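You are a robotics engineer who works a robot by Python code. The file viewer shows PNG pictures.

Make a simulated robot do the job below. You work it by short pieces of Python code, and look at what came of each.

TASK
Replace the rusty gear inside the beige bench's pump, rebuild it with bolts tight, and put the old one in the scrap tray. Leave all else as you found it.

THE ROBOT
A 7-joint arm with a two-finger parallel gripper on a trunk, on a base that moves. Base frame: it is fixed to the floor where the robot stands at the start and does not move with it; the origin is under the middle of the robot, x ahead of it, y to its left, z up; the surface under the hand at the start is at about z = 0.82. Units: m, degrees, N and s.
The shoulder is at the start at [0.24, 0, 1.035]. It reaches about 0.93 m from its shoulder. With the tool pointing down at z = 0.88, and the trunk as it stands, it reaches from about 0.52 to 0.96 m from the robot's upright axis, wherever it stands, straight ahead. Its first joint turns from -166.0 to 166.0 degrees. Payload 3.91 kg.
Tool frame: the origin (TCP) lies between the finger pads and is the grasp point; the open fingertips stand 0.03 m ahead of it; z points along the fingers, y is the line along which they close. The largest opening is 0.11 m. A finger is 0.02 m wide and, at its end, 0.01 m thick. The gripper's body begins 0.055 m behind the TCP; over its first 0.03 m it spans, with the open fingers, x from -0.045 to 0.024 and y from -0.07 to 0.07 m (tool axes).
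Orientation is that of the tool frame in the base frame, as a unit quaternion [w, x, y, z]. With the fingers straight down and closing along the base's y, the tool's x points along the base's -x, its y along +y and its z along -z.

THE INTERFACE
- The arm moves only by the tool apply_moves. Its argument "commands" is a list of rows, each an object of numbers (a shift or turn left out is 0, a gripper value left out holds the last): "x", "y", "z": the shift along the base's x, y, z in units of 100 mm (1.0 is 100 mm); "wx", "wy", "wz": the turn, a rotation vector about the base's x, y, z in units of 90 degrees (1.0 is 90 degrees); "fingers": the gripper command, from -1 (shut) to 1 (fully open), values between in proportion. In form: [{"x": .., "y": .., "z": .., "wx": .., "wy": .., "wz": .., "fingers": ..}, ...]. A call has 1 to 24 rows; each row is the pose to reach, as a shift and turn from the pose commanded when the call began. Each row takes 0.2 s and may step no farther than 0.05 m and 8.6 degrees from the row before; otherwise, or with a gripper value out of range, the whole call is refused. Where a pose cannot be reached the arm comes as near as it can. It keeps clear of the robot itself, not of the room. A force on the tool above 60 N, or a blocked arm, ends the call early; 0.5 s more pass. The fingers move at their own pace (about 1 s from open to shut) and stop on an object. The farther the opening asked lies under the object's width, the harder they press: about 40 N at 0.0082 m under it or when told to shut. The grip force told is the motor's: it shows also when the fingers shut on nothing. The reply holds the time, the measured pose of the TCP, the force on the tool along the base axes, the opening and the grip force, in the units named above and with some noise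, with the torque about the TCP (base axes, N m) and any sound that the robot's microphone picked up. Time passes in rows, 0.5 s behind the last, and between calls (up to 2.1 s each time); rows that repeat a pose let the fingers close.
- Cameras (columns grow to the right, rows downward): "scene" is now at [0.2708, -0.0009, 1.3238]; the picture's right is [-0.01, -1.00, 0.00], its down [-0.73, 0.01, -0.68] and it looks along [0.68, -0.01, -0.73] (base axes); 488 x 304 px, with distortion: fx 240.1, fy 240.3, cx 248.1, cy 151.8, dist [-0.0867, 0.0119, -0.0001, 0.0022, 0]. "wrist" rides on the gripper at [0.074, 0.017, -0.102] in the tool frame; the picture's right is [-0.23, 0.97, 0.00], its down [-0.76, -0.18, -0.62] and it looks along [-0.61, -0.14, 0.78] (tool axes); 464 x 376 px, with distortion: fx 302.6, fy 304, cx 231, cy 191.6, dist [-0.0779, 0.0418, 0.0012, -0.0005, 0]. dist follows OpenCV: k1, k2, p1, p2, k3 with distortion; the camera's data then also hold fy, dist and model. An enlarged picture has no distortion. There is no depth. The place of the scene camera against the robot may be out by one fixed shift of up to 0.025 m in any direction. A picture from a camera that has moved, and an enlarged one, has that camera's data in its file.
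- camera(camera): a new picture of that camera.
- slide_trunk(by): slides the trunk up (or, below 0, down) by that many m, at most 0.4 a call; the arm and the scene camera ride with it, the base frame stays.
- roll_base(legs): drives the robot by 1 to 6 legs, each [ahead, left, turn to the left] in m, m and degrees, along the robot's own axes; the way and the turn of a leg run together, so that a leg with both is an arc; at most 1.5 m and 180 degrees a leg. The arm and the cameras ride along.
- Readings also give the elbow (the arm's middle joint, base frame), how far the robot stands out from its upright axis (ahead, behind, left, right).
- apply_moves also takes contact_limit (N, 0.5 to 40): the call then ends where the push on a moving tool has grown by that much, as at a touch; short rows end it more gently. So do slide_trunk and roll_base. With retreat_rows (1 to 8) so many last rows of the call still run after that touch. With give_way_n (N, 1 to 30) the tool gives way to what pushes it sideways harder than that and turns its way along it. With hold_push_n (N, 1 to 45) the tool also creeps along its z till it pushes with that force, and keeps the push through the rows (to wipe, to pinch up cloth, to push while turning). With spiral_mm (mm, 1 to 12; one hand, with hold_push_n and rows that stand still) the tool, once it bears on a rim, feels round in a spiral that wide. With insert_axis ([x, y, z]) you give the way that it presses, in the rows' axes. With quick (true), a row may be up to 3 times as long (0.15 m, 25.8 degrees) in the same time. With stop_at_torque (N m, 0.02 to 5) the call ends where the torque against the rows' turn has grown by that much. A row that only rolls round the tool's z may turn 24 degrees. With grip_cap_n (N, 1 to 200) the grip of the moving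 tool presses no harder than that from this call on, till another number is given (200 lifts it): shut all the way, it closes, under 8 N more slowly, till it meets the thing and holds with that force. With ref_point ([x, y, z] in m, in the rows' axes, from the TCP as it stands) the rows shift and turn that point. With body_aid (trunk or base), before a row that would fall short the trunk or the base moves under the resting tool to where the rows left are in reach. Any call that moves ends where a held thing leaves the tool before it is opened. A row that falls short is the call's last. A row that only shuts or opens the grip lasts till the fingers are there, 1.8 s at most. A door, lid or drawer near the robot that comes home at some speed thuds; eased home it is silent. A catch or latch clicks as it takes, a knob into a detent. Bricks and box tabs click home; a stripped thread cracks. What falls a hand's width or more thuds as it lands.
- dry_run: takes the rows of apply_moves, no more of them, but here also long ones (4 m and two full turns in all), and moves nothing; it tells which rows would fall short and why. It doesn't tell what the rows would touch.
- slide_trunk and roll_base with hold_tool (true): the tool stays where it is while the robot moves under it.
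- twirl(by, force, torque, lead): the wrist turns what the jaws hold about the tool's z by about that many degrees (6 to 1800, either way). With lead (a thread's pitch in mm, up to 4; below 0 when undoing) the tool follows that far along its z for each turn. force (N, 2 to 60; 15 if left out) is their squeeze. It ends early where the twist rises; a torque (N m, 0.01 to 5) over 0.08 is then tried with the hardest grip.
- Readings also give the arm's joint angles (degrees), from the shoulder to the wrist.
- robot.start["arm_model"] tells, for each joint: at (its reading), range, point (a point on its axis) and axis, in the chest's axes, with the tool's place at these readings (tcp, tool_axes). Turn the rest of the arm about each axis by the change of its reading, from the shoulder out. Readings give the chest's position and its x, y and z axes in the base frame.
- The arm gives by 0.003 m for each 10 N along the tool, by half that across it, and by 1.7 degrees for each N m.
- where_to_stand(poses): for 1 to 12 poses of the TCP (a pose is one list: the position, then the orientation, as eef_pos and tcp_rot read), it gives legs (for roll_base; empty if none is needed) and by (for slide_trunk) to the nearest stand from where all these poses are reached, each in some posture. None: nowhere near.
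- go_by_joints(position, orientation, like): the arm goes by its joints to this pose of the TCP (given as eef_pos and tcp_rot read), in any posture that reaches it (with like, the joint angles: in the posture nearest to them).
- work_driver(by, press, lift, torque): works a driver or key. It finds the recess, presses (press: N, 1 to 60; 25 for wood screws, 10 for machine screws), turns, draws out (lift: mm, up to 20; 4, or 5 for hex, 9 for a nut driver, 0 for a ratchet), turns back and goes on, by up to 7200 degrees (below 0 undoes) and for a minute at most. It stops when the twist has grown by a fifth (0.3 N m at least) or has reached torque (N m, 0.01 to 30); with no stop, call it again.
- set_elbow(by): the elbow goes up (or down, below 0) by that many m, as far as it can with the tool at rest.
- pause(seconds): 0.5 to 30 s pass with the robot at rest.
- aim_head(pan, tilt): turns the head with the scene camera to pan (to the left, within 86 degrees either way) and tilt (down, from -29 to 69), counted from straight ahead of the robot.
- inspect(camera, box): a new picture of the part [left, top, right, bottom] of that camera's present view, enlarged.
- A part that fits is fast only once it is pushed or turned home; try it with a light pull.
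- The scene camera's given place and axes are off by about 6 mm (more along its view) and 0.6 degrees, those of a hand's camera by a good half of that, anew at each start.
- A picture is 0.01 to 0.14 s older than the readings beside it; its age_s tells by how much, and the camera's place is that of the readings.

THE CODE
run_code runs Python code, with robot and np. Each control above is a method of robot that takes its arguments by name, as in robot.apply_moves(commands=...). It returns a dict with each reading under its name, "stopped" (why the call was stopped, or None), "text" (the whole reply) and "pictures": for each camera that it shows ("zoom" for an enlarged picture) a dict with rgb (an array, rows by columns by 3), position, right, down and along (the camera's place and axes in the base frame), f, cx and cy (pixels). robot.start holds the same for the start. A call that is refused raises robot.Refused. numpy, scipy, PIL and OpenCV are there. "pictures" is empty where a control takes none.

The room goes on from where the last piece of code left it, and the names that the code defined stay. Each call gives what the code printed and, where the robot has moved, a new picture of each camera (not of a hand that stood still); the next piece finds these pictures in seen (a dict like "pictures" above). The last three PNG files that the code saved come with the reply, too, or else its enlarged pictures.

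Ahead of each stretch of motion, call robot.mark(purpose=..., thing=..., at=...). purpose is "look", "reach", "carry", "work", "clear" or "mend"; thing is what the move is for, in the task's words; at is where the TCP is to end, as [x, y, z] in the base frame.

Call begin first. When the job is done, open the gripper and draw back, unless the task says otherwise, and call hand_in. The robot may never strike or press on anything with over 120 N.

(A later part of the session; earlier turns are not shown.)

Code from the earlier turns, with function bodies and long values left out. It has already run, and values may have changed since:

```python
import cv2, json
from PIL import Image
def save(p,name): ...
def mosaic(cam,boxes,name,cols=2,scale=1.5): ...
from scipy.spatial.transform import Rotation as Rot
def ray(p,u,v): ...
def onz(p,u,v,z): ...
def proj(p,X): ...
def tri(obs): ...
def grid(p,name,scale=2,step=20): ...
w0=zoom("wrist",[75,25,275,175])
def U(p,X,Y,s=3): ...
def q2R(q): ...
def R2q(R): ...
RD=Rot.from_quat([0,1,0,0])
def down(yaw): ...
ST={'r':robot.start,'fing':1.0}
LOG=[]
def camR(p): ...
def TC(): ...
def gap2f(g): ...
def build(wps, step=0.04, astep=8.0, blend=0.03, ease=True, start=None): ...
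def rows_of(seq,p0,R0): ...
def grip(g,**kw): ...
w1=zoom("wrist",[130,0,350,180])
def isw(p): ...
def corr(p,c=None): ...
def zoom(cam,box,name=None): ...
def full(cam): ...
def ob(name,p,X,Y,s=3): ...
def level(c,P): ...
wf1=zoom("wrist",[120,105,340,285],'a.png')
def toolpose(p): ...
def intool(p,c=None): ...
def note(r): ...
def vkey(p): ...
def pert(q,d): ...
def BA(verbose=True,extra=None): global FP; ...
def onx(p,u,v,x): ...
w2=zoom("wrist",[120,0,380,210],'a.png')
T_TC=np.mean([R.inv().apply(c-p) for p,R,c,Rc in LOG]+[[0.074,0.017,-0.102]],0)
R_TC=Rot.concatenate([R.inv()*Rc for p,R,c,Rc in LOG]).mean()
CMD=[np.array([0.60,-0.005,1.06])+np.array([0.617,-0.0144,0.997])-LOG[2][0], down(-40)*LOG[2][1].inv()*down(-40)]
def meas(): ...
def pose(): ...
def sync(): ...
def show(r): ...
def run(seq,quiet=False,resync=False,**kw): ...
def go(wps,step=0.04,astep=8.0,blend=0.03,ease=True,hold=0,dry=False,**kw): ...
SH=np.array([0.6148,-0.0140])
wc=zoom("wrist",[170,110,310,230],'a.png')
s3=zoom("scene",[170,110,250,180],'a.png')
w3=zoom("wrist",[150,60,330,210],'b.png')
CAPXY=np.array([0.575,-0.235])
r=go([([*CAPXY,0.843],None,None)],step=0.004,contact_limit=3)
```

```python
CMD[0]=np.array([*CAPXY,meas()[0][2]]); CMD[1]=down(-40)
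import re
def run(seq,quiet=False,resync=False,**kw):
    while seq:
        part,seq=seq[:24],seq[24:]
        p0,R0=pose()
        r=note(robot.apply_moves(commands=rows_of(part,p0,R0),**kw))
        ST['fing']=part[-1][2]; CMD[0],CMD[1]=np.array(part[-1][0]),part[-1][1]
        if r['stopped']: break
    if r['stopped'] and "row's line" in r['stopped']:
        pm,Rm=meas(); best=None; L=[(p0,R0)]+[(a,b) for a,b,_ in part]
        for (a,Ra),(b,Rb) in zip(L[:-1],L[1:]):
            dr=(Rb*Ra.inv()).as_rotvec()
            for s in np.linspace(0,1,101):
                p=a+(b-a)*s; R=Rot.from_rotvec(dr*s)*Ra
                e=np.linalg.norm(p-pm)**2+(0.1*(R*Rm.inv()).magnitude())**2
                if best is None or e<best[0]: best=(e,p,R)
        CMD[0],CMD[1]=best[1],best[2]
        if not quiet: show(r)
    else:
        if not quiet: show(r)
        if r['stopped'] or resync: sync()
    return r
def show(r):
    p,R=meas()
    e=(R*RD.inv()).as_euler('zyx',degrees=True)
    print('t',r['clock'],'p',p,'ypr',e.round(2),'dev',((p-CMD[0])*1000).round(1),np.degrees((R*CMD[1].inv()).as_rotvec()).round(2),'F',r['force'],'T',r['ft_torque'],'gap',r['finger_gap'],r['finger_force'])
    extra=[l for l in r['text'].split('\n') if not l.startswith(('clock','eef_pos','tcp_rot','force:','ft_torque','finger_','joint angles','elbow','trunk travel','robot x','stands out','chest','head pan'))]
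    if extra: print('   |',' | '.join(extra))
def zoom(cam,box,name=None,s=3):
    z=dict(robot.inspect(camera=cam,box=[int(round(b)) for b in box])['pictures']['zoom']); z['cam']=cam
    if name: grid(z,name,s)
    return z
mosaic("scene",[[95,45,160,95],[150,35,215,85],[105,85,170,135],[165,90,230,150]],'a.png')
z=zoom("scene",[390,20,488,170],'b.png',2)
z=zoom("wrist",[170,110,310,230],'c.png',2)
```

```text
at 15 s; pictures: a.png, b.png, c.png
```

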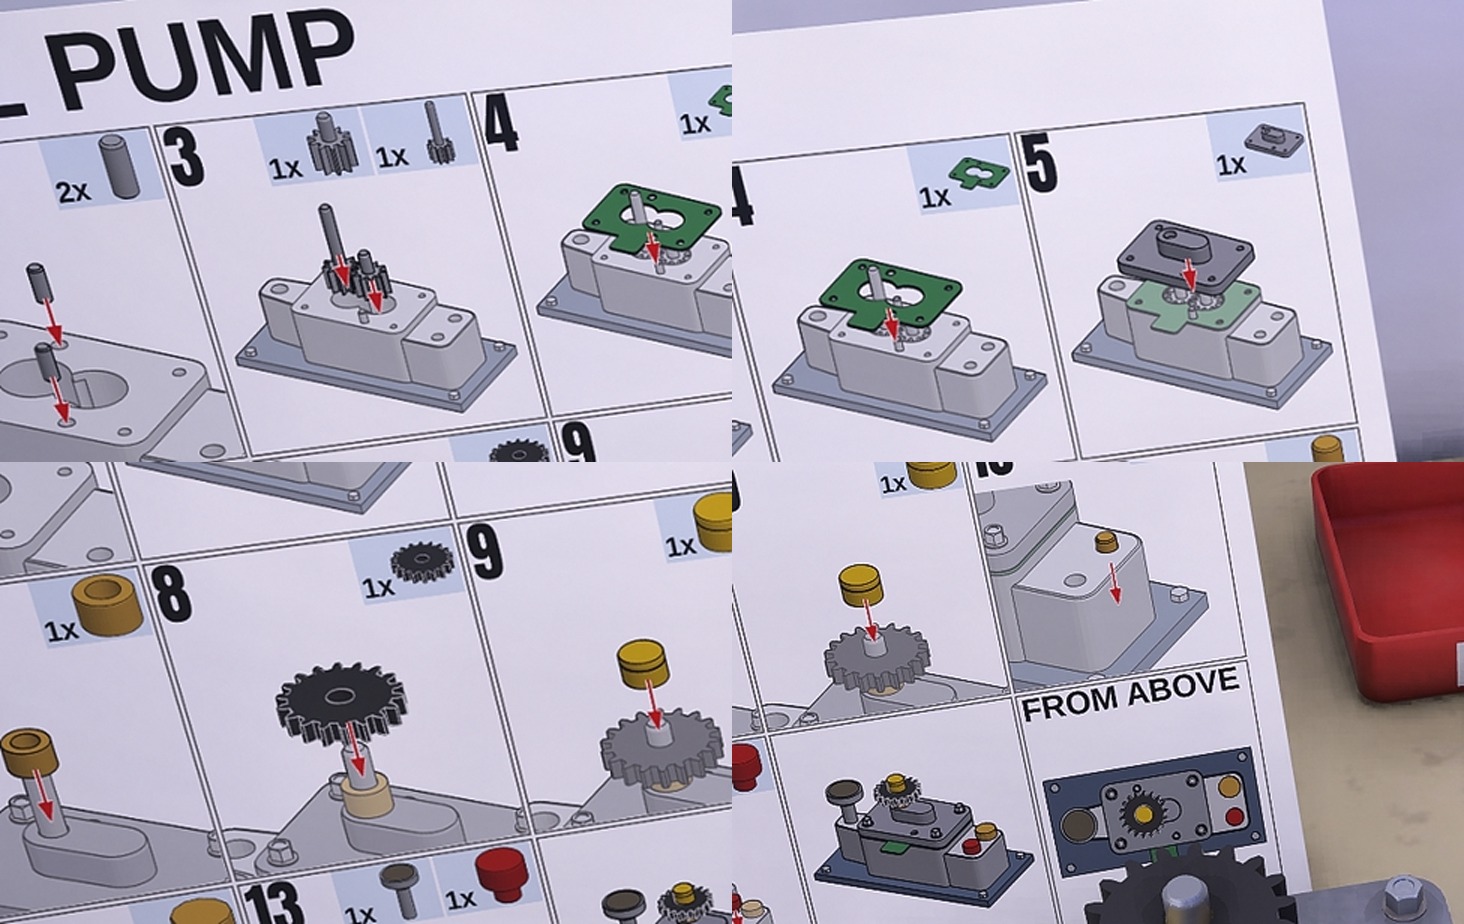

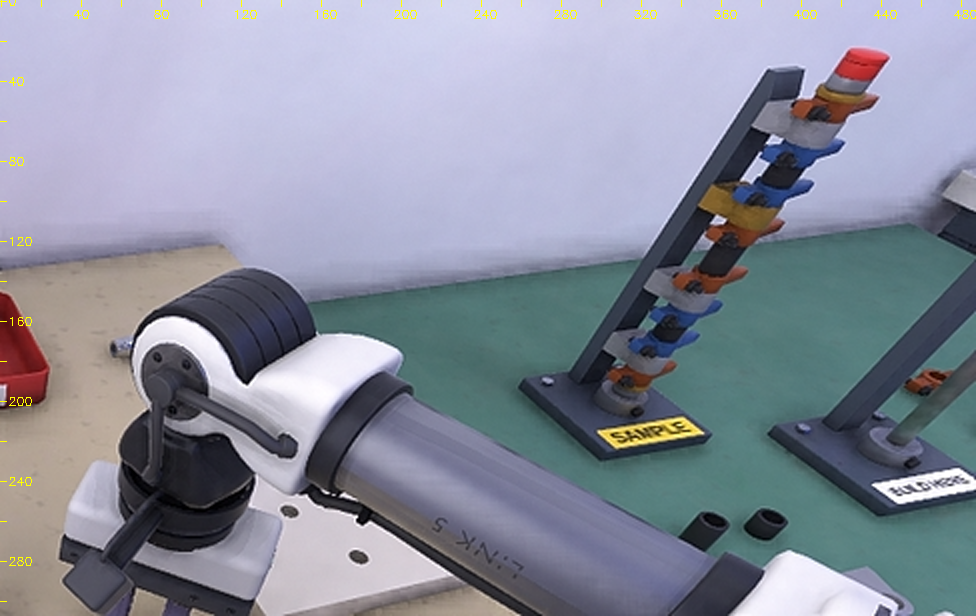

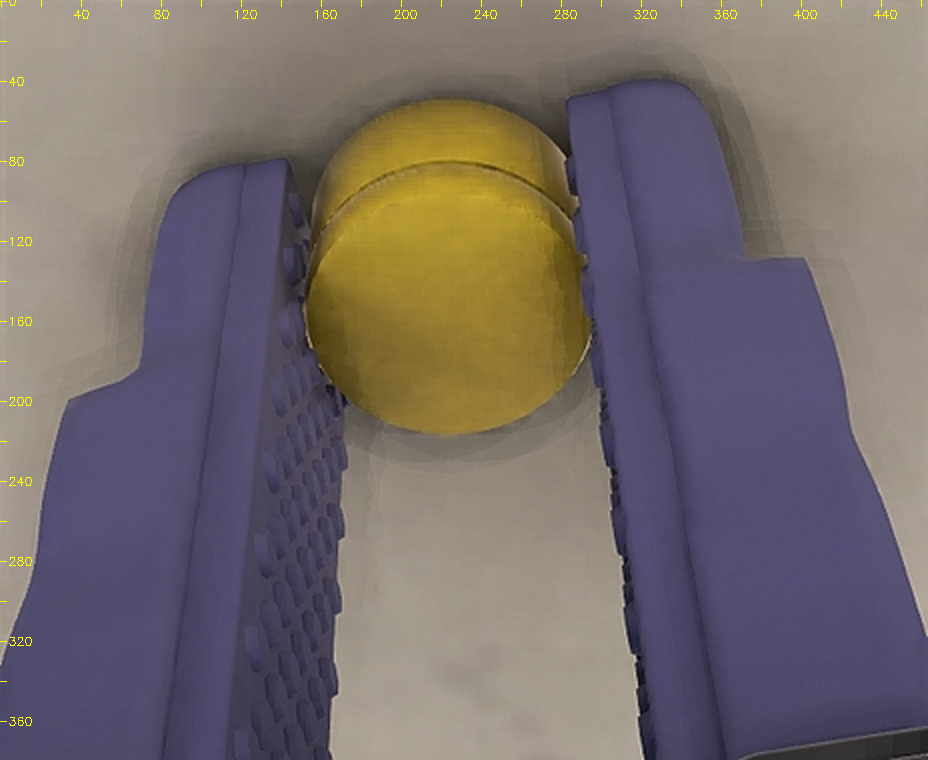

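```python
robot.mark(purpose="clear",thing="yellow collar",at=list(pose()[0]))
grip(0.04)
robot.mark(purpose="look",thing="new gear",at=list(pose()[0]))
r=note(robot.aim_head(pan=-80,tilt=25)); show(r)
sR=full('scene'); grid(sR,'a.png',3)
```

```text
t 15.3 p [ 0.5743 -0.2337  0.8499] ypr [-39.99   0.29  -0.14] dev [-0.7  1.3 -0. ] [-0.14  0.29  0.01] F [-0.5, -0.9, 0.7] T [0.01, -0.04, -0.01] gap 0.0399 0.1
   | mean force: [-0.43, -0.69, 0.3] | joints allow a turn about the tool's z of: [280.0, -50.0]
t 17.1 p [ 0.5744 -0.2337  0.8499] ypr [-39.99   0.29  -0.14] dev [-0.6  1.3 -0. ] [-0.14  0.29  0.01] F [-0.3, 0.2, 0.4] T [-0.01, 0.0, -0.01] gap 0.0399 0.1
at 17 s; pictures: scene, wrist, a.png
```

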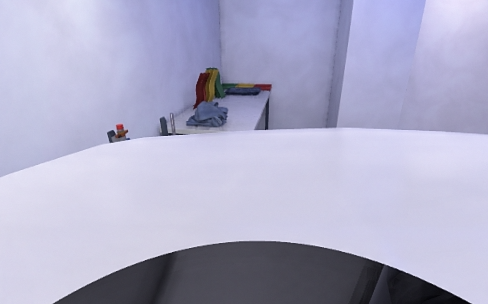

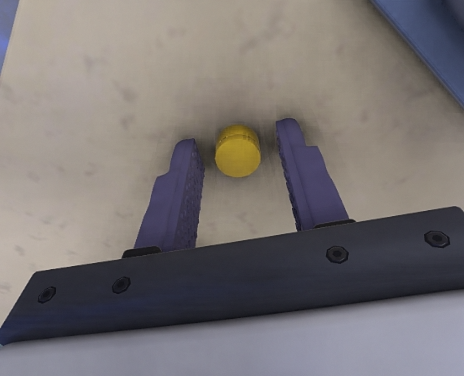

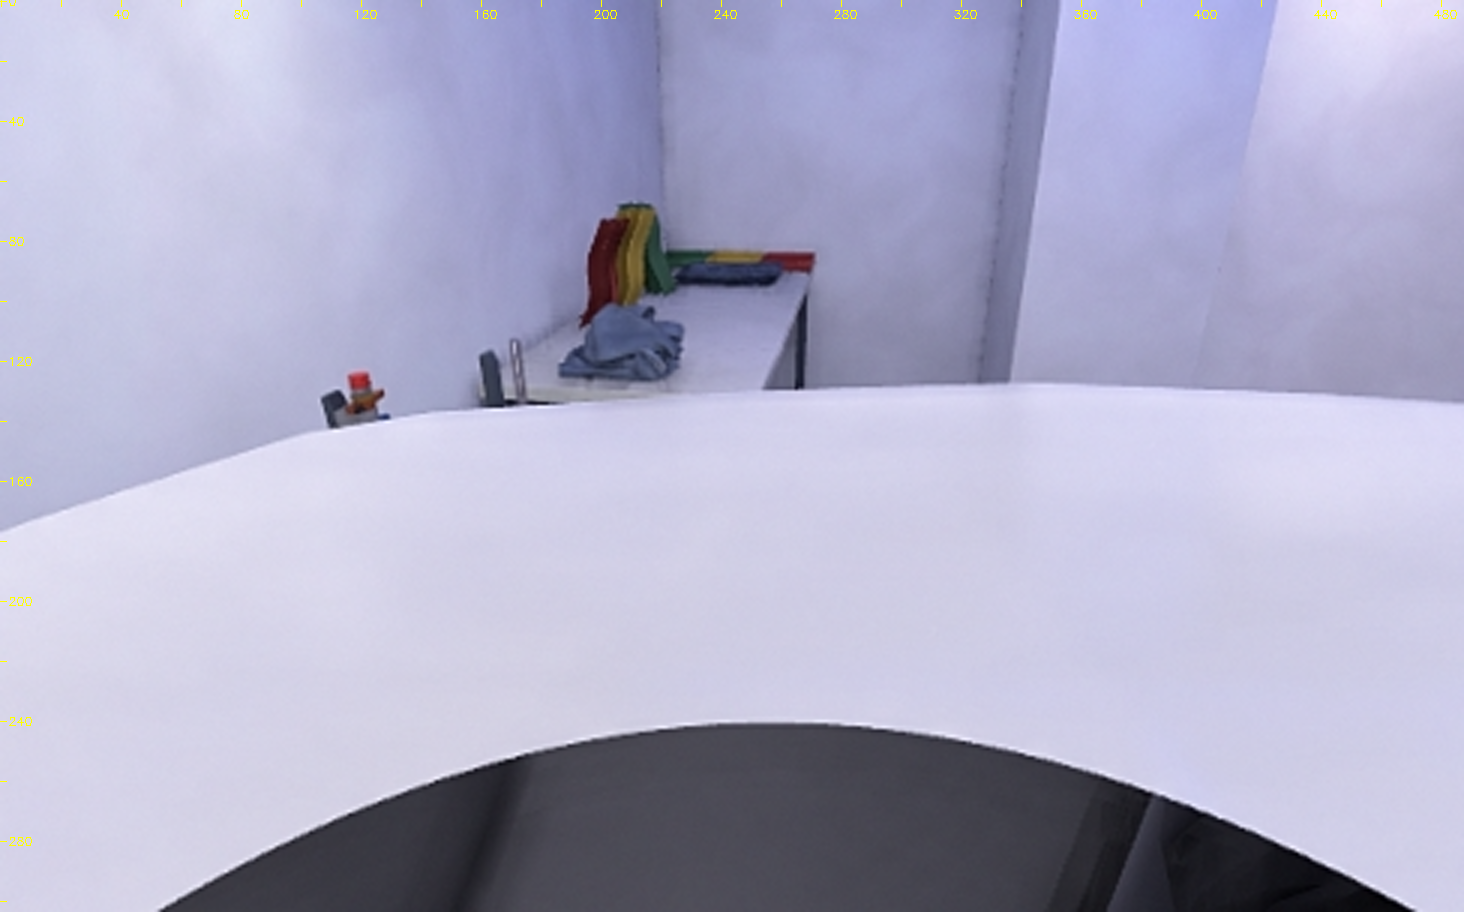

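```python
r=note(robot.aim_head(pan=10,tilt=20)); show(r)
sU=full('scene'); grid(sU,'a.png',3); print(sU['position'],sR['position'])
```

```text
t 19.1 p [ 0.5744 -0.2337  0.8499] ypr [-39.99   0.29  -0.14] dev [-0.6  1.3 -0. ] [-0.14  0.29  0.01] F [-1.3, 0.4, 0.3] T [0.03, -0.01, -0.02] gap 0.0399 0.2
[0.2903 0.0211 1.3758] [ 0.1907 -0.1183  1.3652]
at 19 s; pictures: scene, wrist, a.png
```

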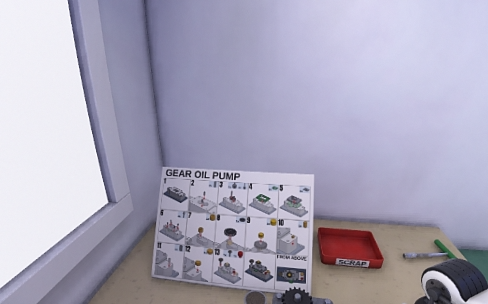

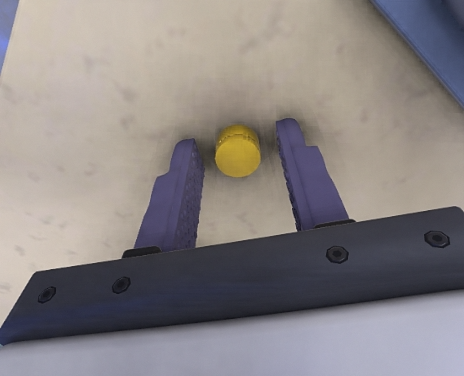

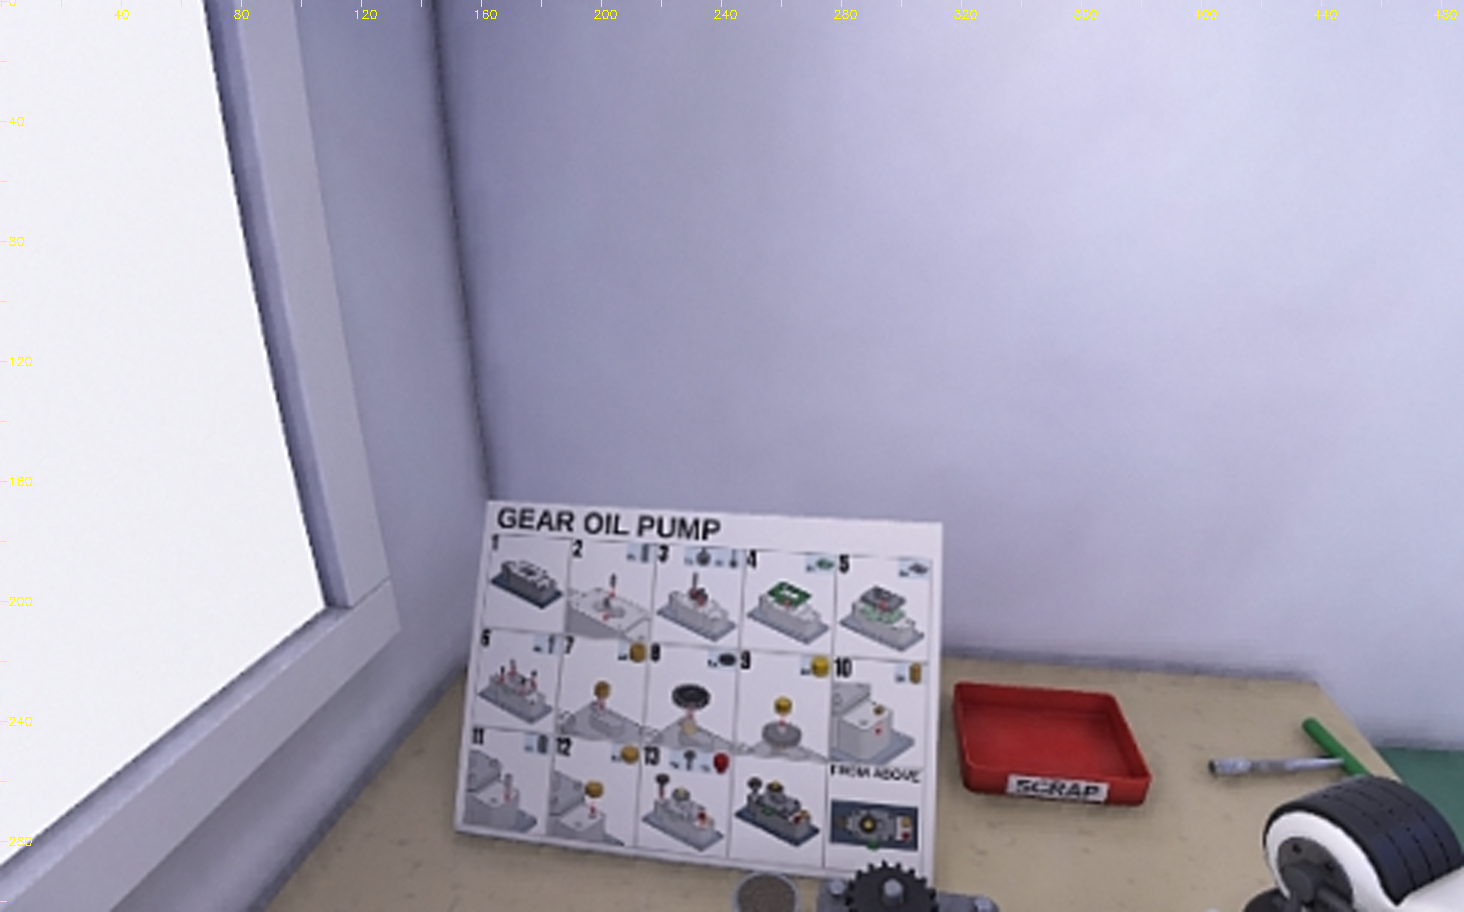

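```python
robot.mark(purpose="look",thing="pump",at=list(pose()[0]))
r=note(robot.aim_head(pan=-12,tilt=47))
ob('boltBL',w3,1202,210)
def rect(p,z,c,half,ppm=10,cal=True):
    # top view on plane z; image up = +x, image left = +y
    q=corr(p) if cal else p
    n=int(2*half*1000*ppm); a=(np.arange(n)+.5)/ppm/1000-half
    Y,X=np.meshgrid(c[1]-a,c[0]-a)
    uv=proj(q,np.stack([X,Y,np.full_like(X,z)],-1)).astype(np.float32)
    im=cv2.remap(np.asarray(p['rgb']).astype(np.uint8),uv[...,0],uv[...,1],cv2.INTER_CUBIC)
    return im
def ticks(im,c,half,ppm,step=0.005):
    im=im.copy(); n=im.shape[0]
    for x in np.arange(np.ceil((c[0]-half)/step),np.floor((c[0]+half)/step)+1)*step:
        v=int(round((c[0]+half-x)*1000*ppm-.5)); cv2.line(im,(0,v),(8,v),(255,255,0),1); cv2.putText(im,'%d'%round(x*1000),(10,v+4),0,0.38,(255,255,0),1)
    for y in np.arange(np.ceil((c[1]-half)/step),np.floor((c[1]+half)/step)+1)*step:
        u=int(round((c[1]+half-y)*1000*ppm-.5)); cv2.line(im,(u,0),(u,8),(255,255,0),1); cv2.putText(im,'%d'%round(y*1000),(u-12,20),0,0.38,(255,255,0),1)
    return im
def rects(items,name,c,half,ppm,step=0.005,cols=2,gamma=1.0):
    ims=[ticks((255*(rect(p,z,c,half,ppm)/255.)**gamma).astype(np.uint8),c,half,ppm,step) for p,z in items]
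    while len(ims)%cols: ims.append(np.zeros_like(ims[0]))
    M=np.vstack([np.hstack(ims[i:i+cols]) for i in range(0,len(ims),cols)]); Image.fromarray(M).save(name)
rects([(w1,0.943),(w2,0.943),(w3,0.943),(s3,0.943)],'a.png',SH,0.035,10,gamma=0.6)
q=corr(s3); print(onx(*U(q,718,655),0.587),onx(*U(q,720,697),0.587))
q=corr(w3); print(onz(*U(q,661,85),0.943), [onz(*U(q,660,42),z) for z in (0.933,0.935,0.937)])
```

```text
[ 0.587  -0.0106  0.9418] [ 0.587  -0.0098  0.9322]
[0.5978 0.0093 0.943 ] [array([0.5977, 0.0094, 0.933 ]), array([0.5973, 0.0098, 0.935 ]), array([0.597 , 0.0103, 0.937 ])]
at 20 s; pictures: scene, wrist, a.png
```

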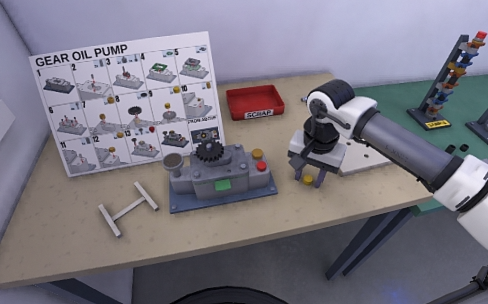

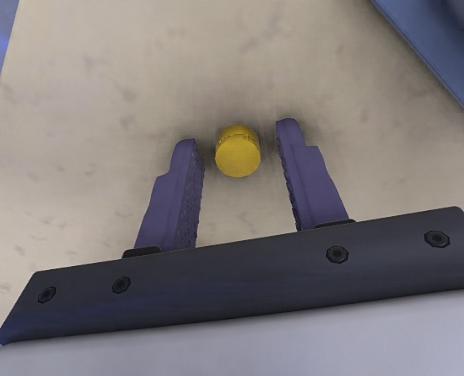

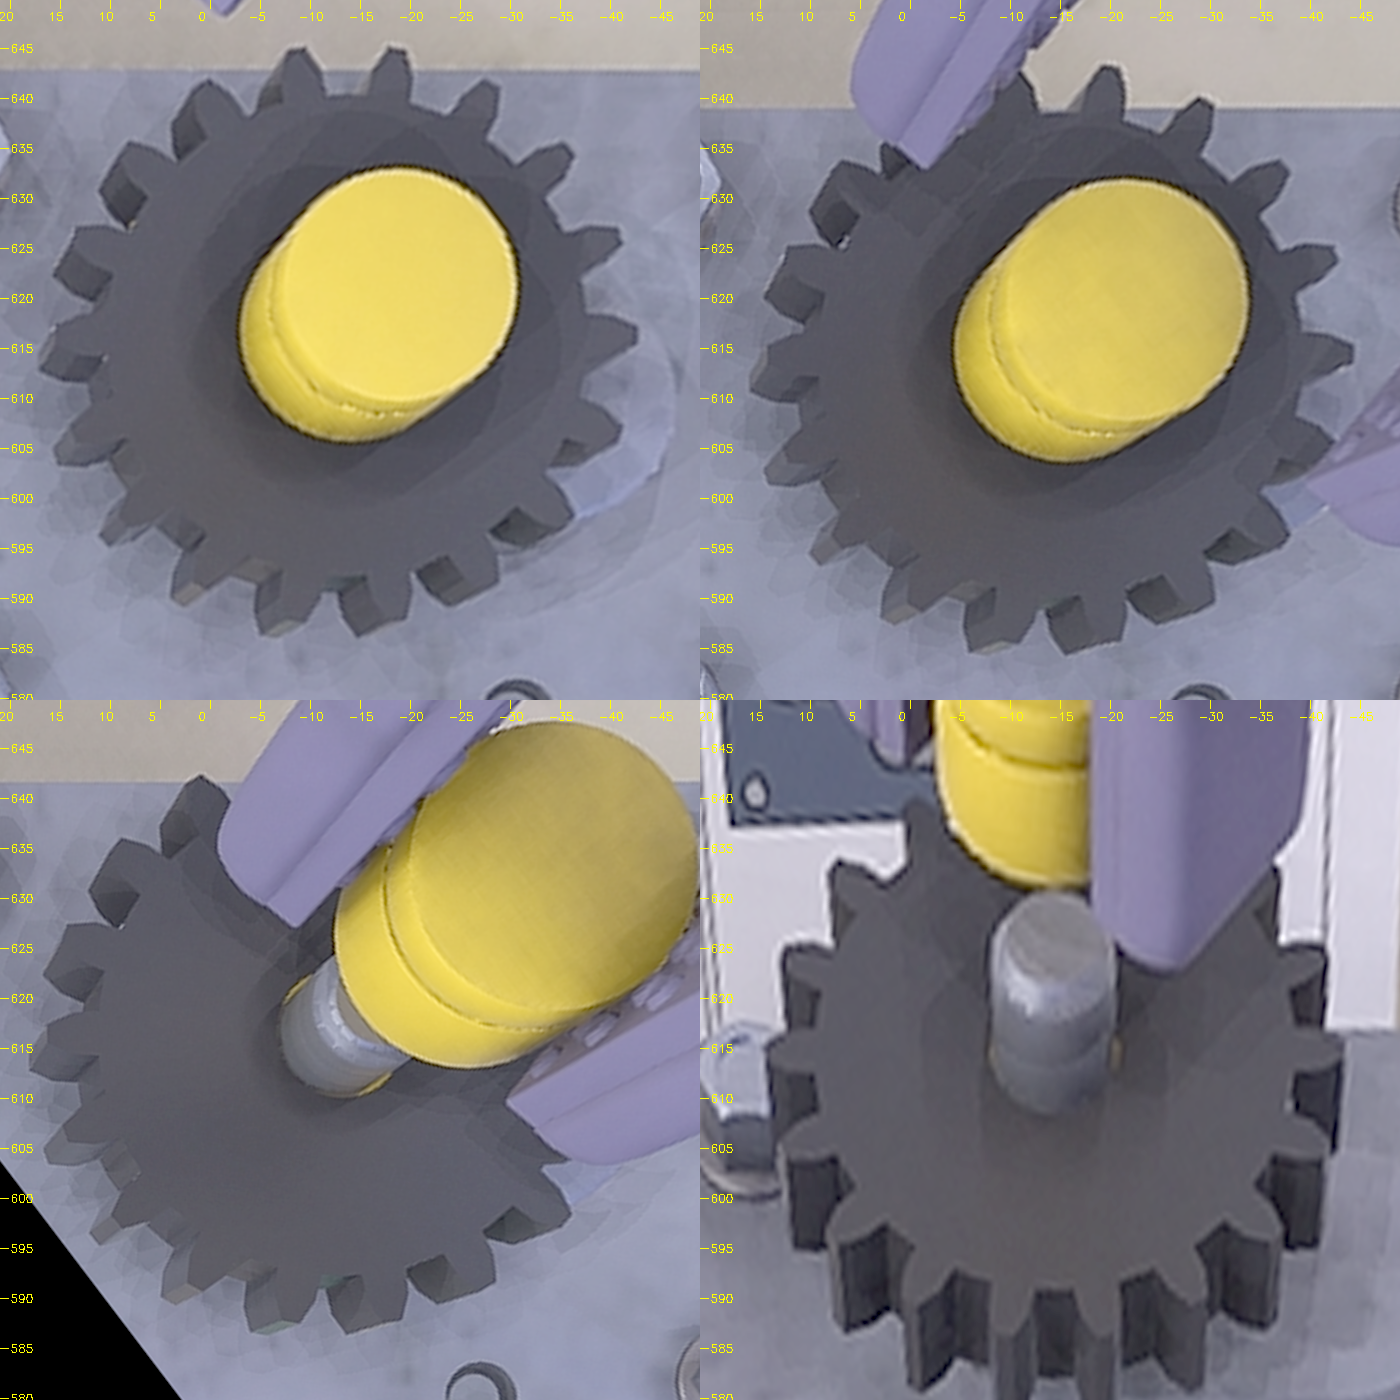

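```python
def usecmd(p,pos,R):
    p['raw']={k:p.get('raw',p)[k] for k in ('position','right','down','along')}
    M=(R*R_TC).as_matrix(); p['position']=np.array(pos)+R.apply(T_TC); p['right'],p['down'],p['along']=M[:,0],M[:,1],M[:,2]; p['cmd']=(np.array(pos),R); return p
R2c=down(-40)*LOG[2][1].inv()*down(-40)
usecmd(w0,LOG[0][0],LOG[0][1]); usecmd(w1,[0.60,-0.005,1.06],down(-40)); usecmd(wf1,[0.60,-0.005,1.06],down(-40))
usecmd(w2,[0.6167,-0.0149,0.9973],R2c); usecmd(w3,[*SH,1.0015],down(-40)); usecmd(wc,[*SH,0.9765],down(-40))
ob('dowelhole',w3,179,335); ob('boltFR',w3,27,628)
for k,a in {'boltFL':(551,834),'boltFR':(1165,727),'boltBR':(1093,462),'dowelhole':(980,806),'red':(1403,720),'brass':(1349,563),'strainer':(229,667)}.items(): ob(k,s3,*a)
P=BA(extra=level)
rects([(w1,0.943),(w2,0.943),(w3,0.943),(s3,0.943)],'a.png',SH,0.035,10,gamma=0.6)
```

```text
rms 0.5467595684585461 FP [0.0093 0.0007 0.0301]
wrist [-2.5642 -0.3226 -4.1916] [-0.0635 -0.0097 -0.4083] sd [0.5061 0.5464 1.0043] [0.1626 0.1791 0.1171]
scene [-3.2939 17.9986 14.7141] [-0.0943  0.4967  0.2054] sd [2.2174 2.3179 0.9424] [0.2463 0.2546 0.0928]
  view [-0.14 -0.21  0.23] [-0.05  0.03  0.  ]
  view [-0.26  0.41  0.21] [0.05 0.03 0.07]
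  view [-0.12 -0.37 -0.16] [-0.06  0.03  0.02]
  view [ 0.42 -0.14 -0.25] [-0.02 -0.07 -0.  ]
baseFL [0.5638 0.0841 0.8328] [0.8 0.6 1.5]
baseFR [ 0.5648 -0.1423  0.8328] [0.8 0.9 1.5]
boltBL [0.6453 0.0207 0.9102] [0.7 0.6 1.3]
boltBR [ 0.6455 -0.0774  0.9102] [0.7 0.8 1.3]
boltFL [0.5833 0.0204 0.9101] [0.6 0.5 1.3]
boltFR [ 0.5837 -0.0777  0.9103] [0.5 0.7 1.3]
brass [ 0.6298 -0.1202  0.8917] [0.9 0.9 1.5]
cap [ 0.6145 -0.013   0.9589] [0.6 0.6 1.4]
dowelhole [ 0.5813 -0.0466  0.902 ] [0.5 0.6 1.3]
red [ 0.5921 -0.1203  0.8921] [0.8 0.8 1.4]
strainer [0.6144 0.0657 0.9267] [0.9 0.6 1.5]
at 20 s; pictures: a.png
```

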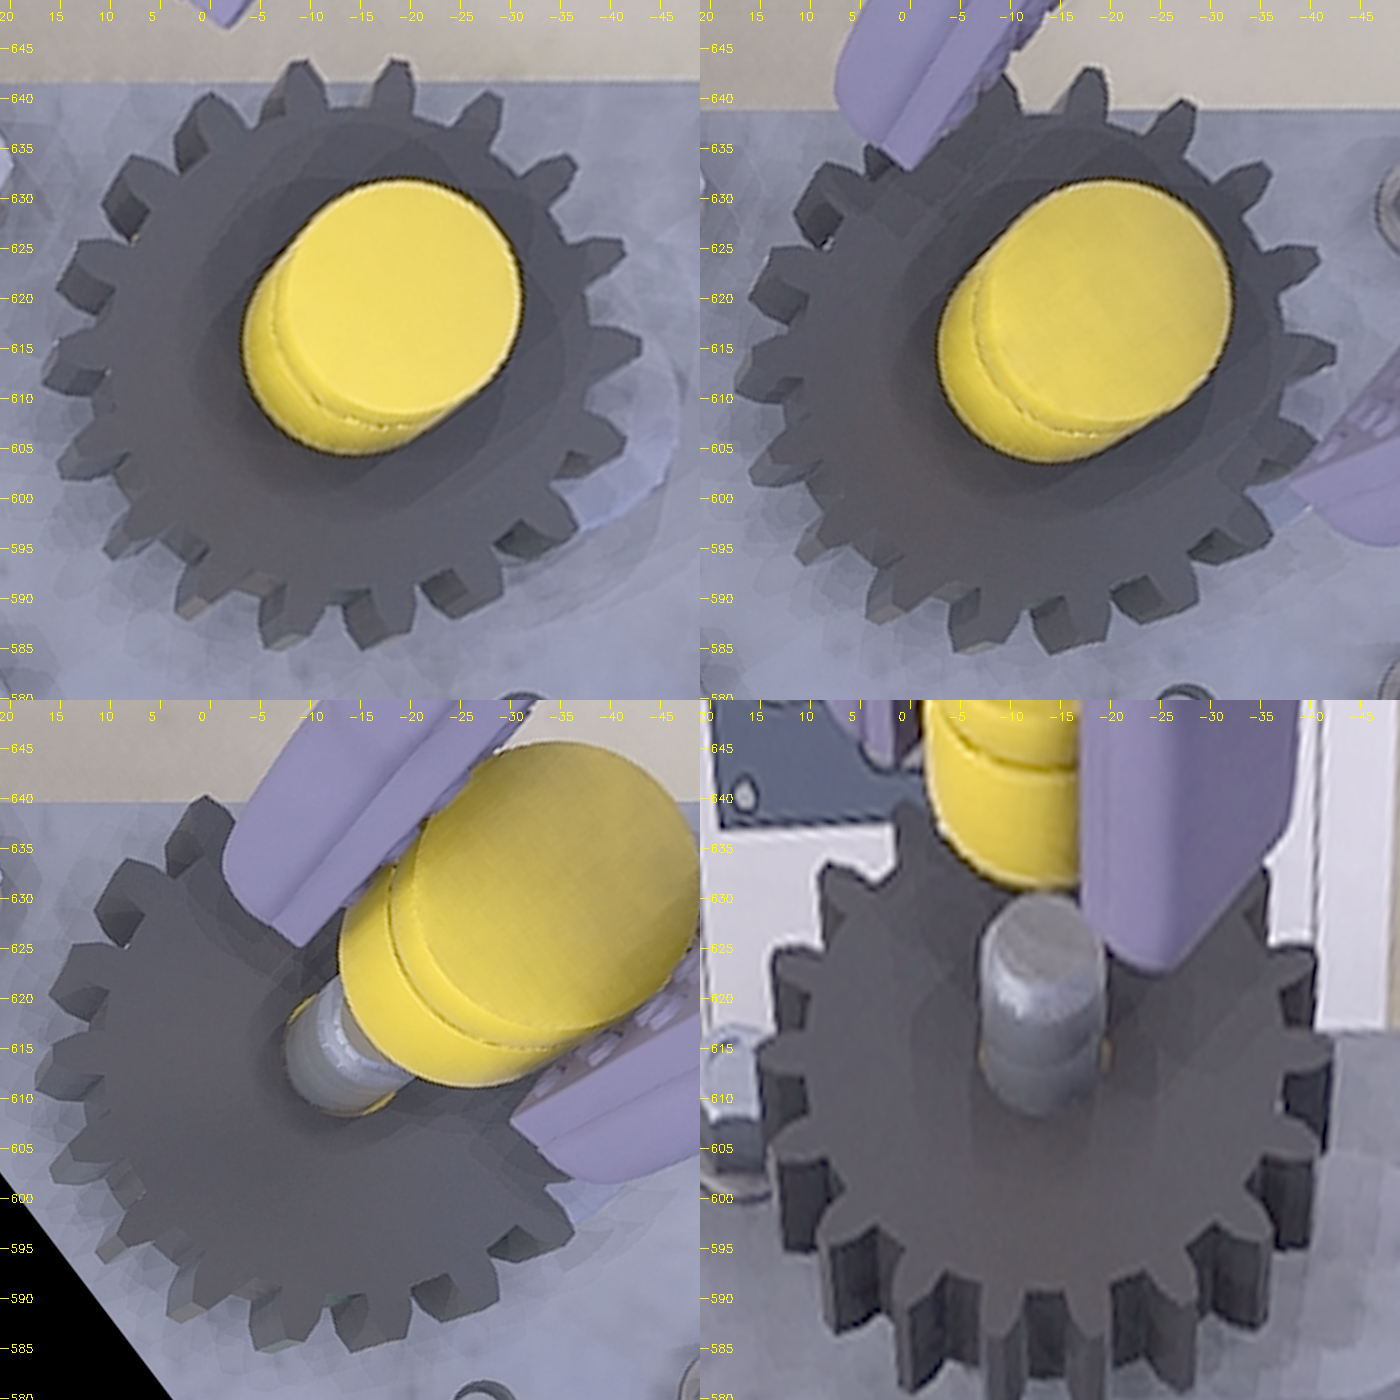

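```python
def zoom(cam,box,name=None,s=3,cmd=True):
    z=dict(robot.inspect(camera=cam,box=[int(round(b)) for b in box])['pictures']['zoom']); z['cam']=cam
    if cam=='wrist' and cmd: usecmd(z,*pose())
    if name: grid(z,name,s)
    return z
def full(cam,cmd=True):
    z=dict(robot.camera(camera=cam)['pictures'][cam]); z['cam']=cam
    if cam=='wrist' and cmd: usecmd(z,*pose())
    return z
def zoomat(cam,X,half=40,name=None,s=3,cmd=True):
    f=full(cam,cmd); u,v=proj(corr(f),X); H,W=f['rgb'].shape[:2]; hh=half*H/W
    u=np.clip(u,half,W-half); v=np.clip(v,hh,H-hh)
    return zoom(cam,[u-half,v-hh,u+half,v+hh],name,s,cmd)
wcap=zoom("wrist",[198,120,278,185])
SH=np.array([0.6145,-0.0132])
robot.mark(purpose="reach",thing="sprocket on the pump's shaft",at=[*SH,0.9645])
r=go([([*CAPXY,0.93],None,0.045),([0.59,-0.18,1.005],down(-36),0.06),([0.6145,-0.03,1.01],down(-28.5),0.072),([*SH,0.995],down(-28.5),0.072),([*SH,0.9645],None,None)],step=0.04,blend=0.02)
w4=zoomat("wrist",[*SH,0.943],110,'a.png')
rects([(w4,0.943),(wcap,0.8335)],'b.png',SH,0.045,7,gamma=0.6)
```

```text
t 23.1 p [ 0.6146 -0.013   0.9648] ypr [-28.71   0.17  -0.19] dev [0.1 0.2 0.3] [-0.19  0.17 -0.21] F [0.0, -0.3, 0.0] T [0.01, -0.01, -0.02] gap 0.0719 0.1
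   | joints allow a turn about the tool's z of: [80.0, -80.0]
at 23 s; pictures: scene, wrist, a.png, b.png
```

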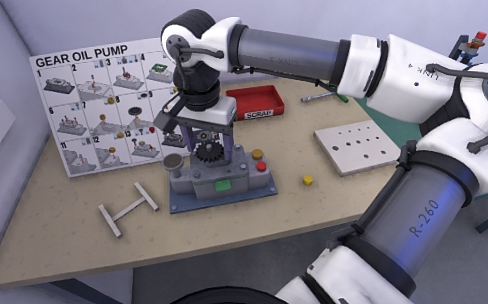

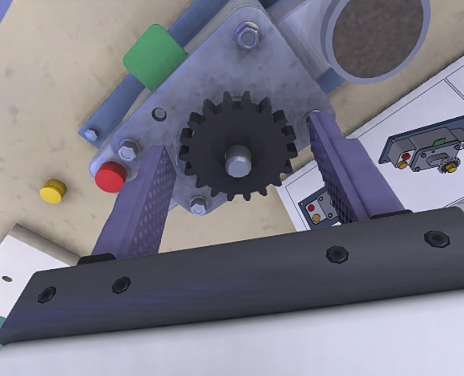

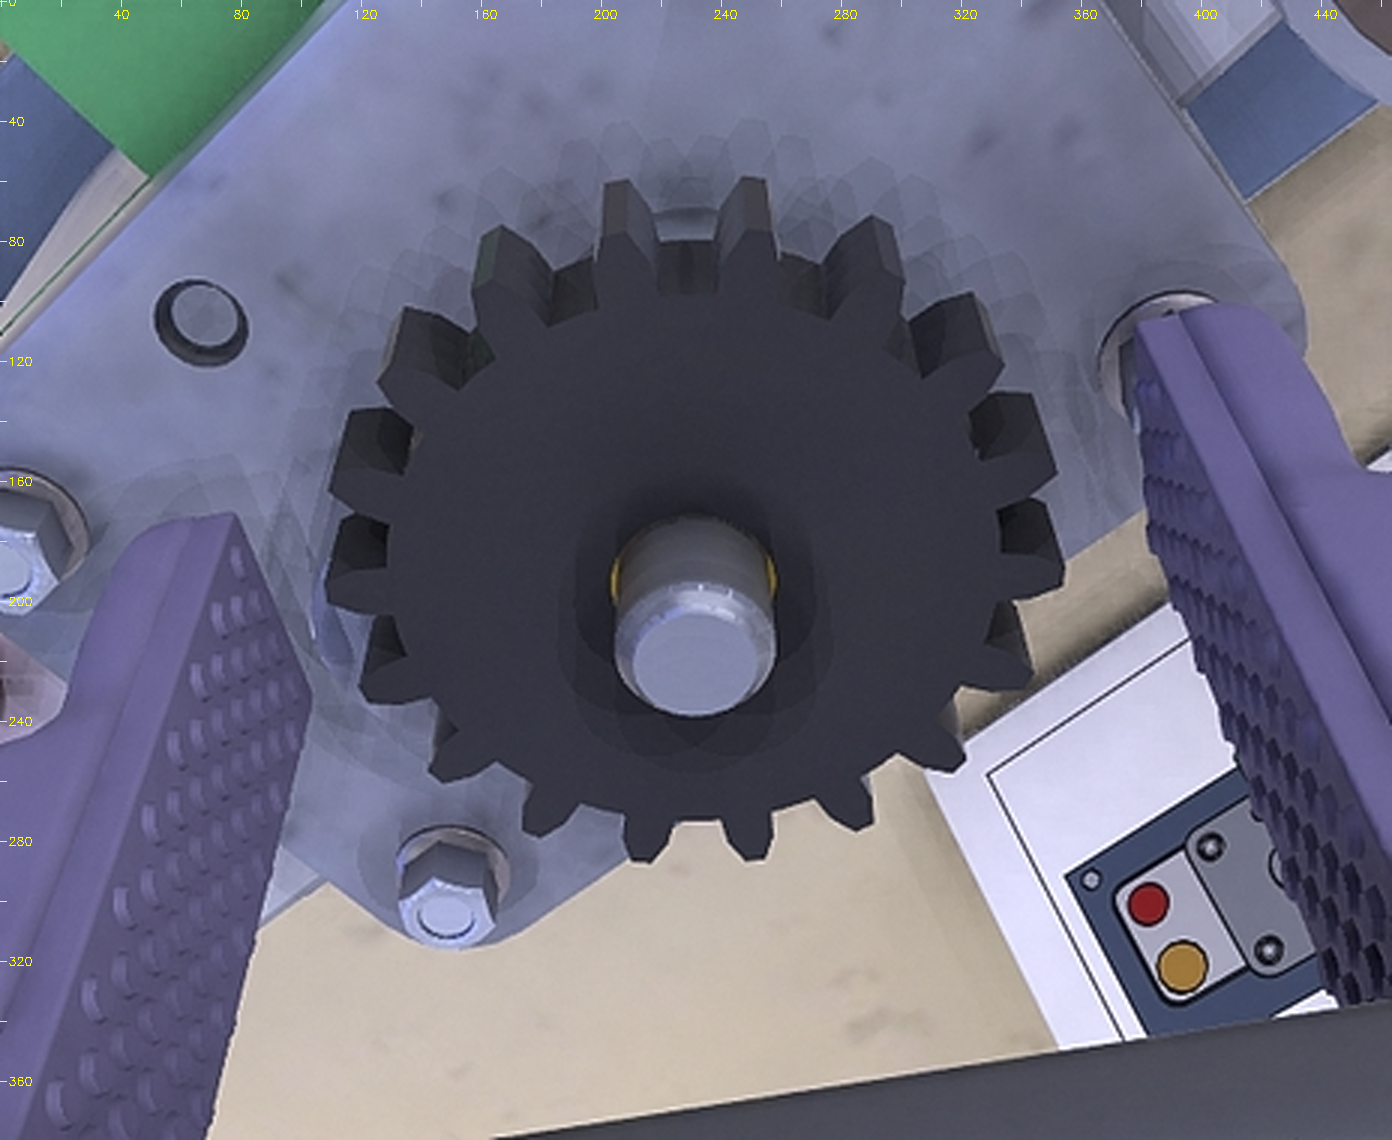

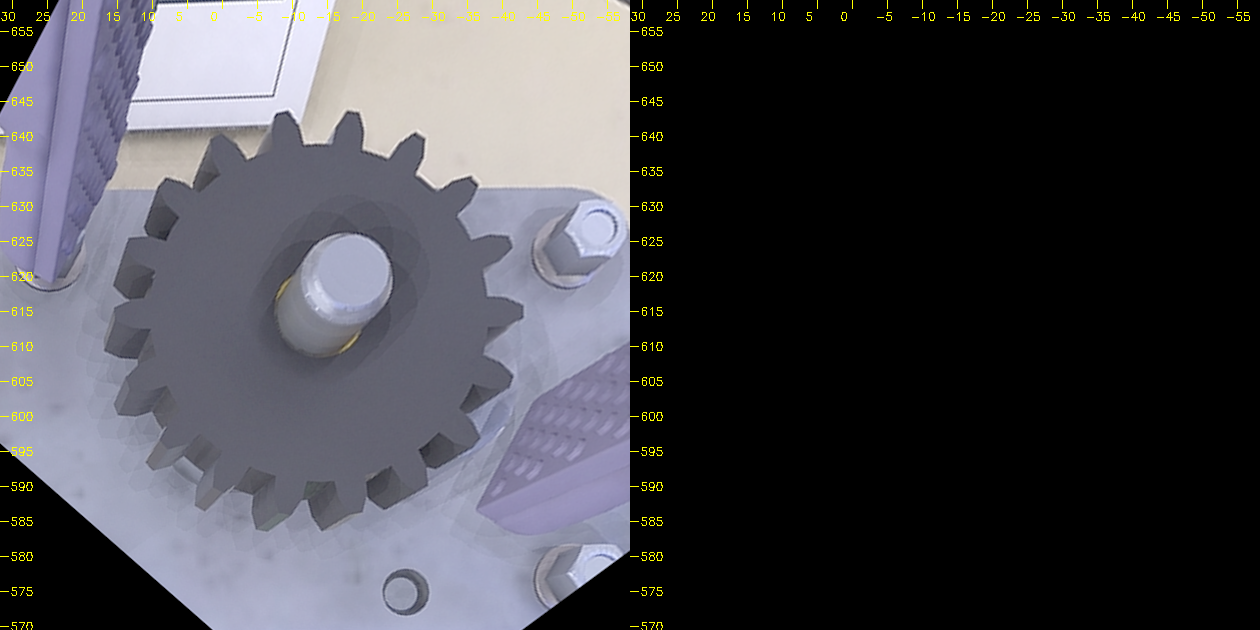

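```python
sw=zoom("scene",[290,70,370,120],'a.png')
r=grip(0.0)
wsp=zoomat("wrist",[*SH,0.943],110)
robot.mark(purpose="carry",thing="sprocket to the bench",at=[0.655,-0.235,0.85])
r=go([([*SH,0.9985],None,None)],step=0.006,contact_limit=12)
s4=zoom("scene",[170,110,250,180],'b.png')
```

```text
t 24.3 p [ 0.6146 -0.0128  0.9647] ypr [-28.71   0.17  -0.19] dev [0.1 0.4 0.2] [-0.19  0.17 -0.21] F [1.1, -0.3, -0.3] T [-0.03, -0.01, -0.03] gap 0.0563 40.1
   | mean force: [-0.11, -0.06, 0.02] | joints allow a turn about the tool's z of: [80.0, -80.0]
t 26.2 p [ 0.6149 -0.0134  0.999 ] ypr [-28.71   0.17  -0.19] dev [ 0.4 -0.2  0.5] [-0.19  0.17 -0.21] F [-0.3, 0.1, -1.3] T [0.06, 0.0, -0.01] gap 0.0563 40.1
   | joints allow a turn about the tool's z of: [50.0, -80.0]
at 26 s; pictures: scene, wrist, a.png, b.png
```

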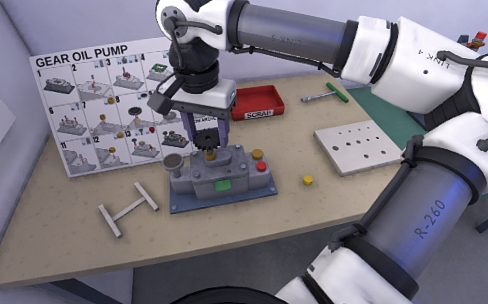

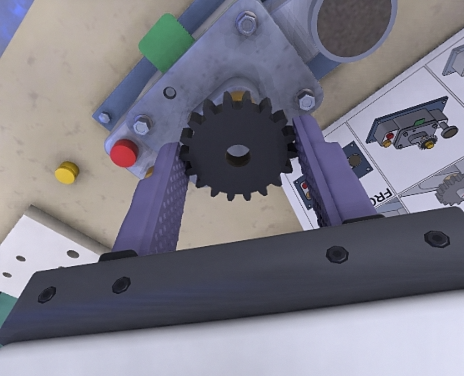

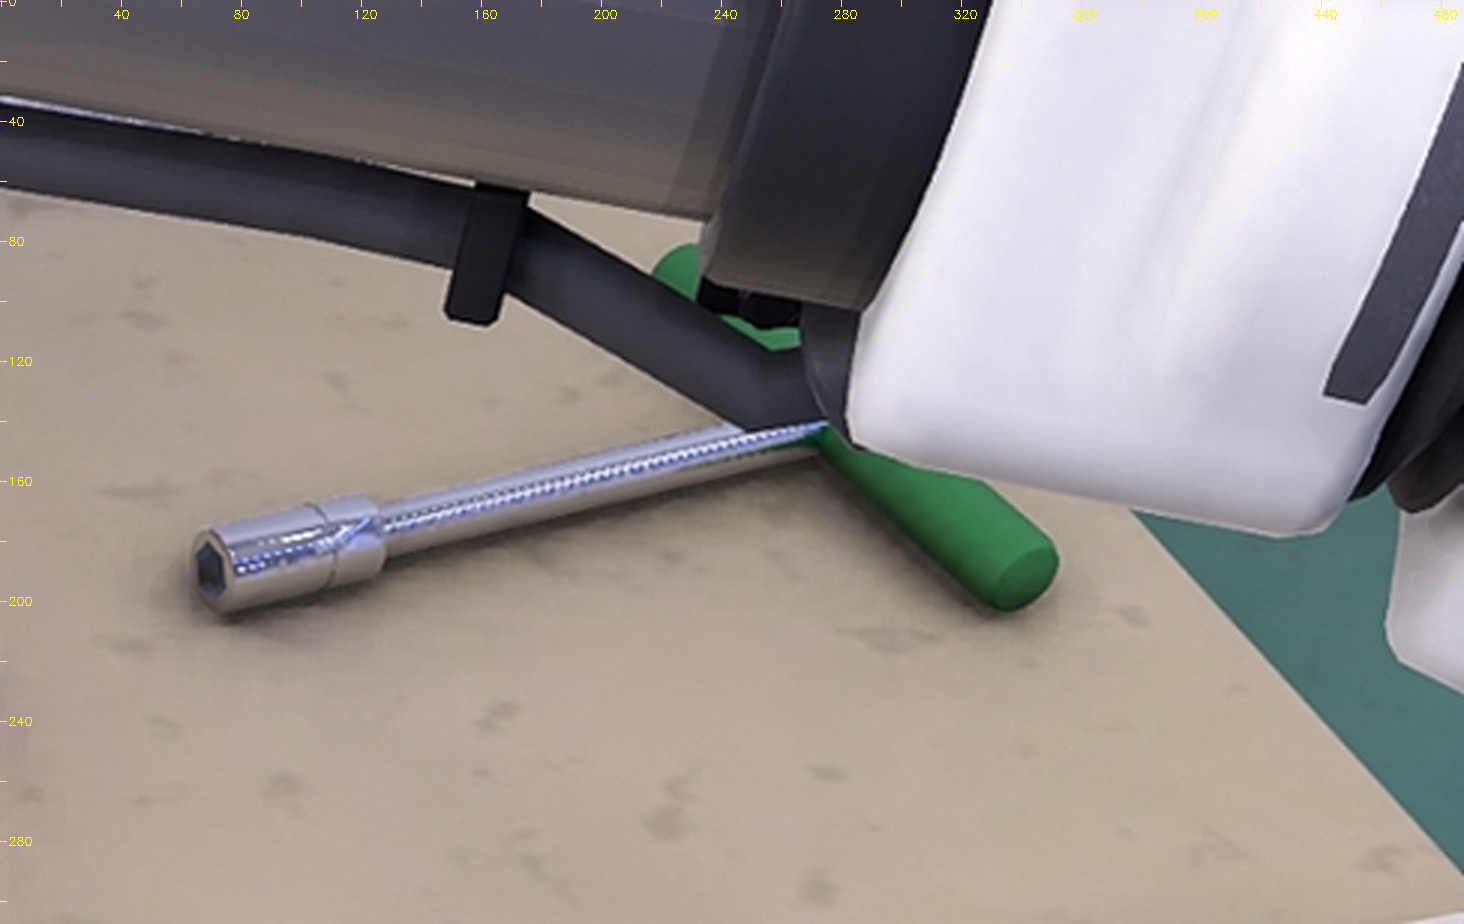

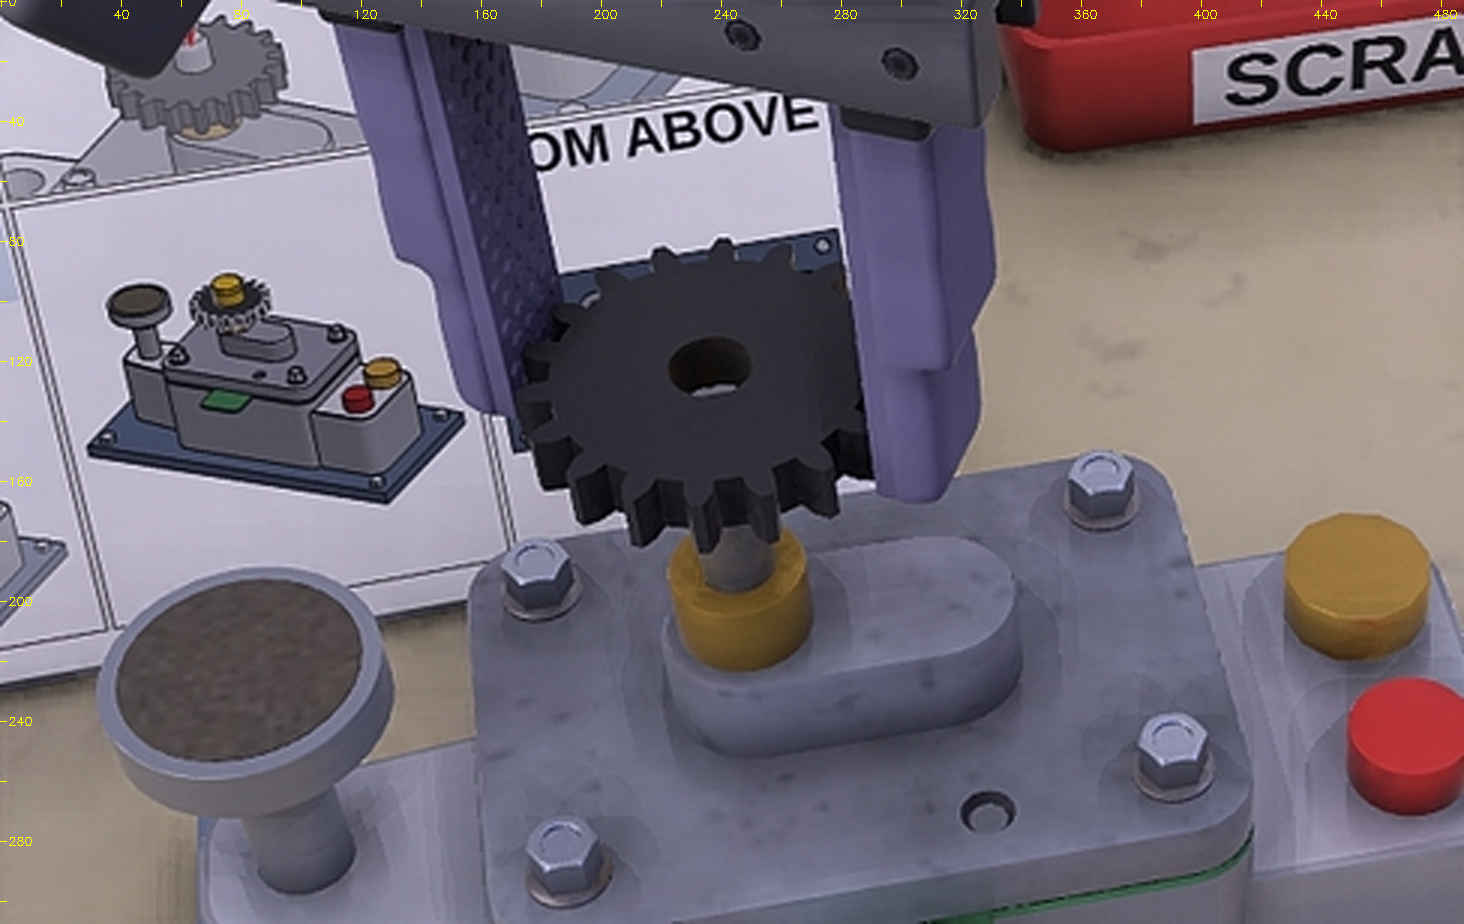

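```python
sw=zoom("scene",[290,70,370,120])
SPXY=np.array([0.655,-0.235])
r=go([([0.617,-0.03,1.005],None,None),([0.65,-0.21,0.99],None,None),([*SPXY,0.94],None,None),([*SPXY,0.859],None,None)],step=0.04)
r=go([([*SPXY,0.843],None,None)],step=0.004,contact_limit=3)
ZSP=pose()[0][2]
wsp2=zoomat("wrist",[*SPXY,0.83],110,'a.png',2)
q=corr(sw)
print([onz(*U(q,*a),0.827) for a in ((212,570),(1026,577),(690,275),(850,430))])
rects([(sw,0.827)],'b.png',[0.93,-0.42],0.11,5,0.01,cols=1)
```

```text
t 28.7 p [ 0.6549 -0.2351  0.8587] ypr [-28.71   0.17  -0.19] dev [-0.1 -0.1 -0.3] [-0.19  0.17 -0.21] F [0.2, -0.5, -1.2] T [0.03, -0.01, 0.01] gap 0.0563 40.3
   | joints allow a turn about the tool's z of: [300.0, -40.0]
t 30.3 p [ 0.6546 -0.2345  0.8508] ypr [-28.71   0.14  -0.08] dev [-0.4  0.5  0. ] [-0.08  0.14 -0.21] F [0.5, -0.3, 0.7] T [0.03, -0.04, 0.01] gap 0.0563 40.3
   | joints allow a turn about the tool's z of: [300.0, -40.0] | stopped in row 6: the force on the tool changed by as much as was asked; the commanded pose now lies on the row's line, as far along as the tool got
[array([ 0.8925, -0.3436,  0.827 ]), array([ 0.8575, -0.4963,  0.827 ]), array([ 0.9716, -0.4806,  0.827 ]), array([ 0.9111, -0.4866,  0.827 ])]
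at 30 s; pictures: scene, wrist, a.png, b.png
```

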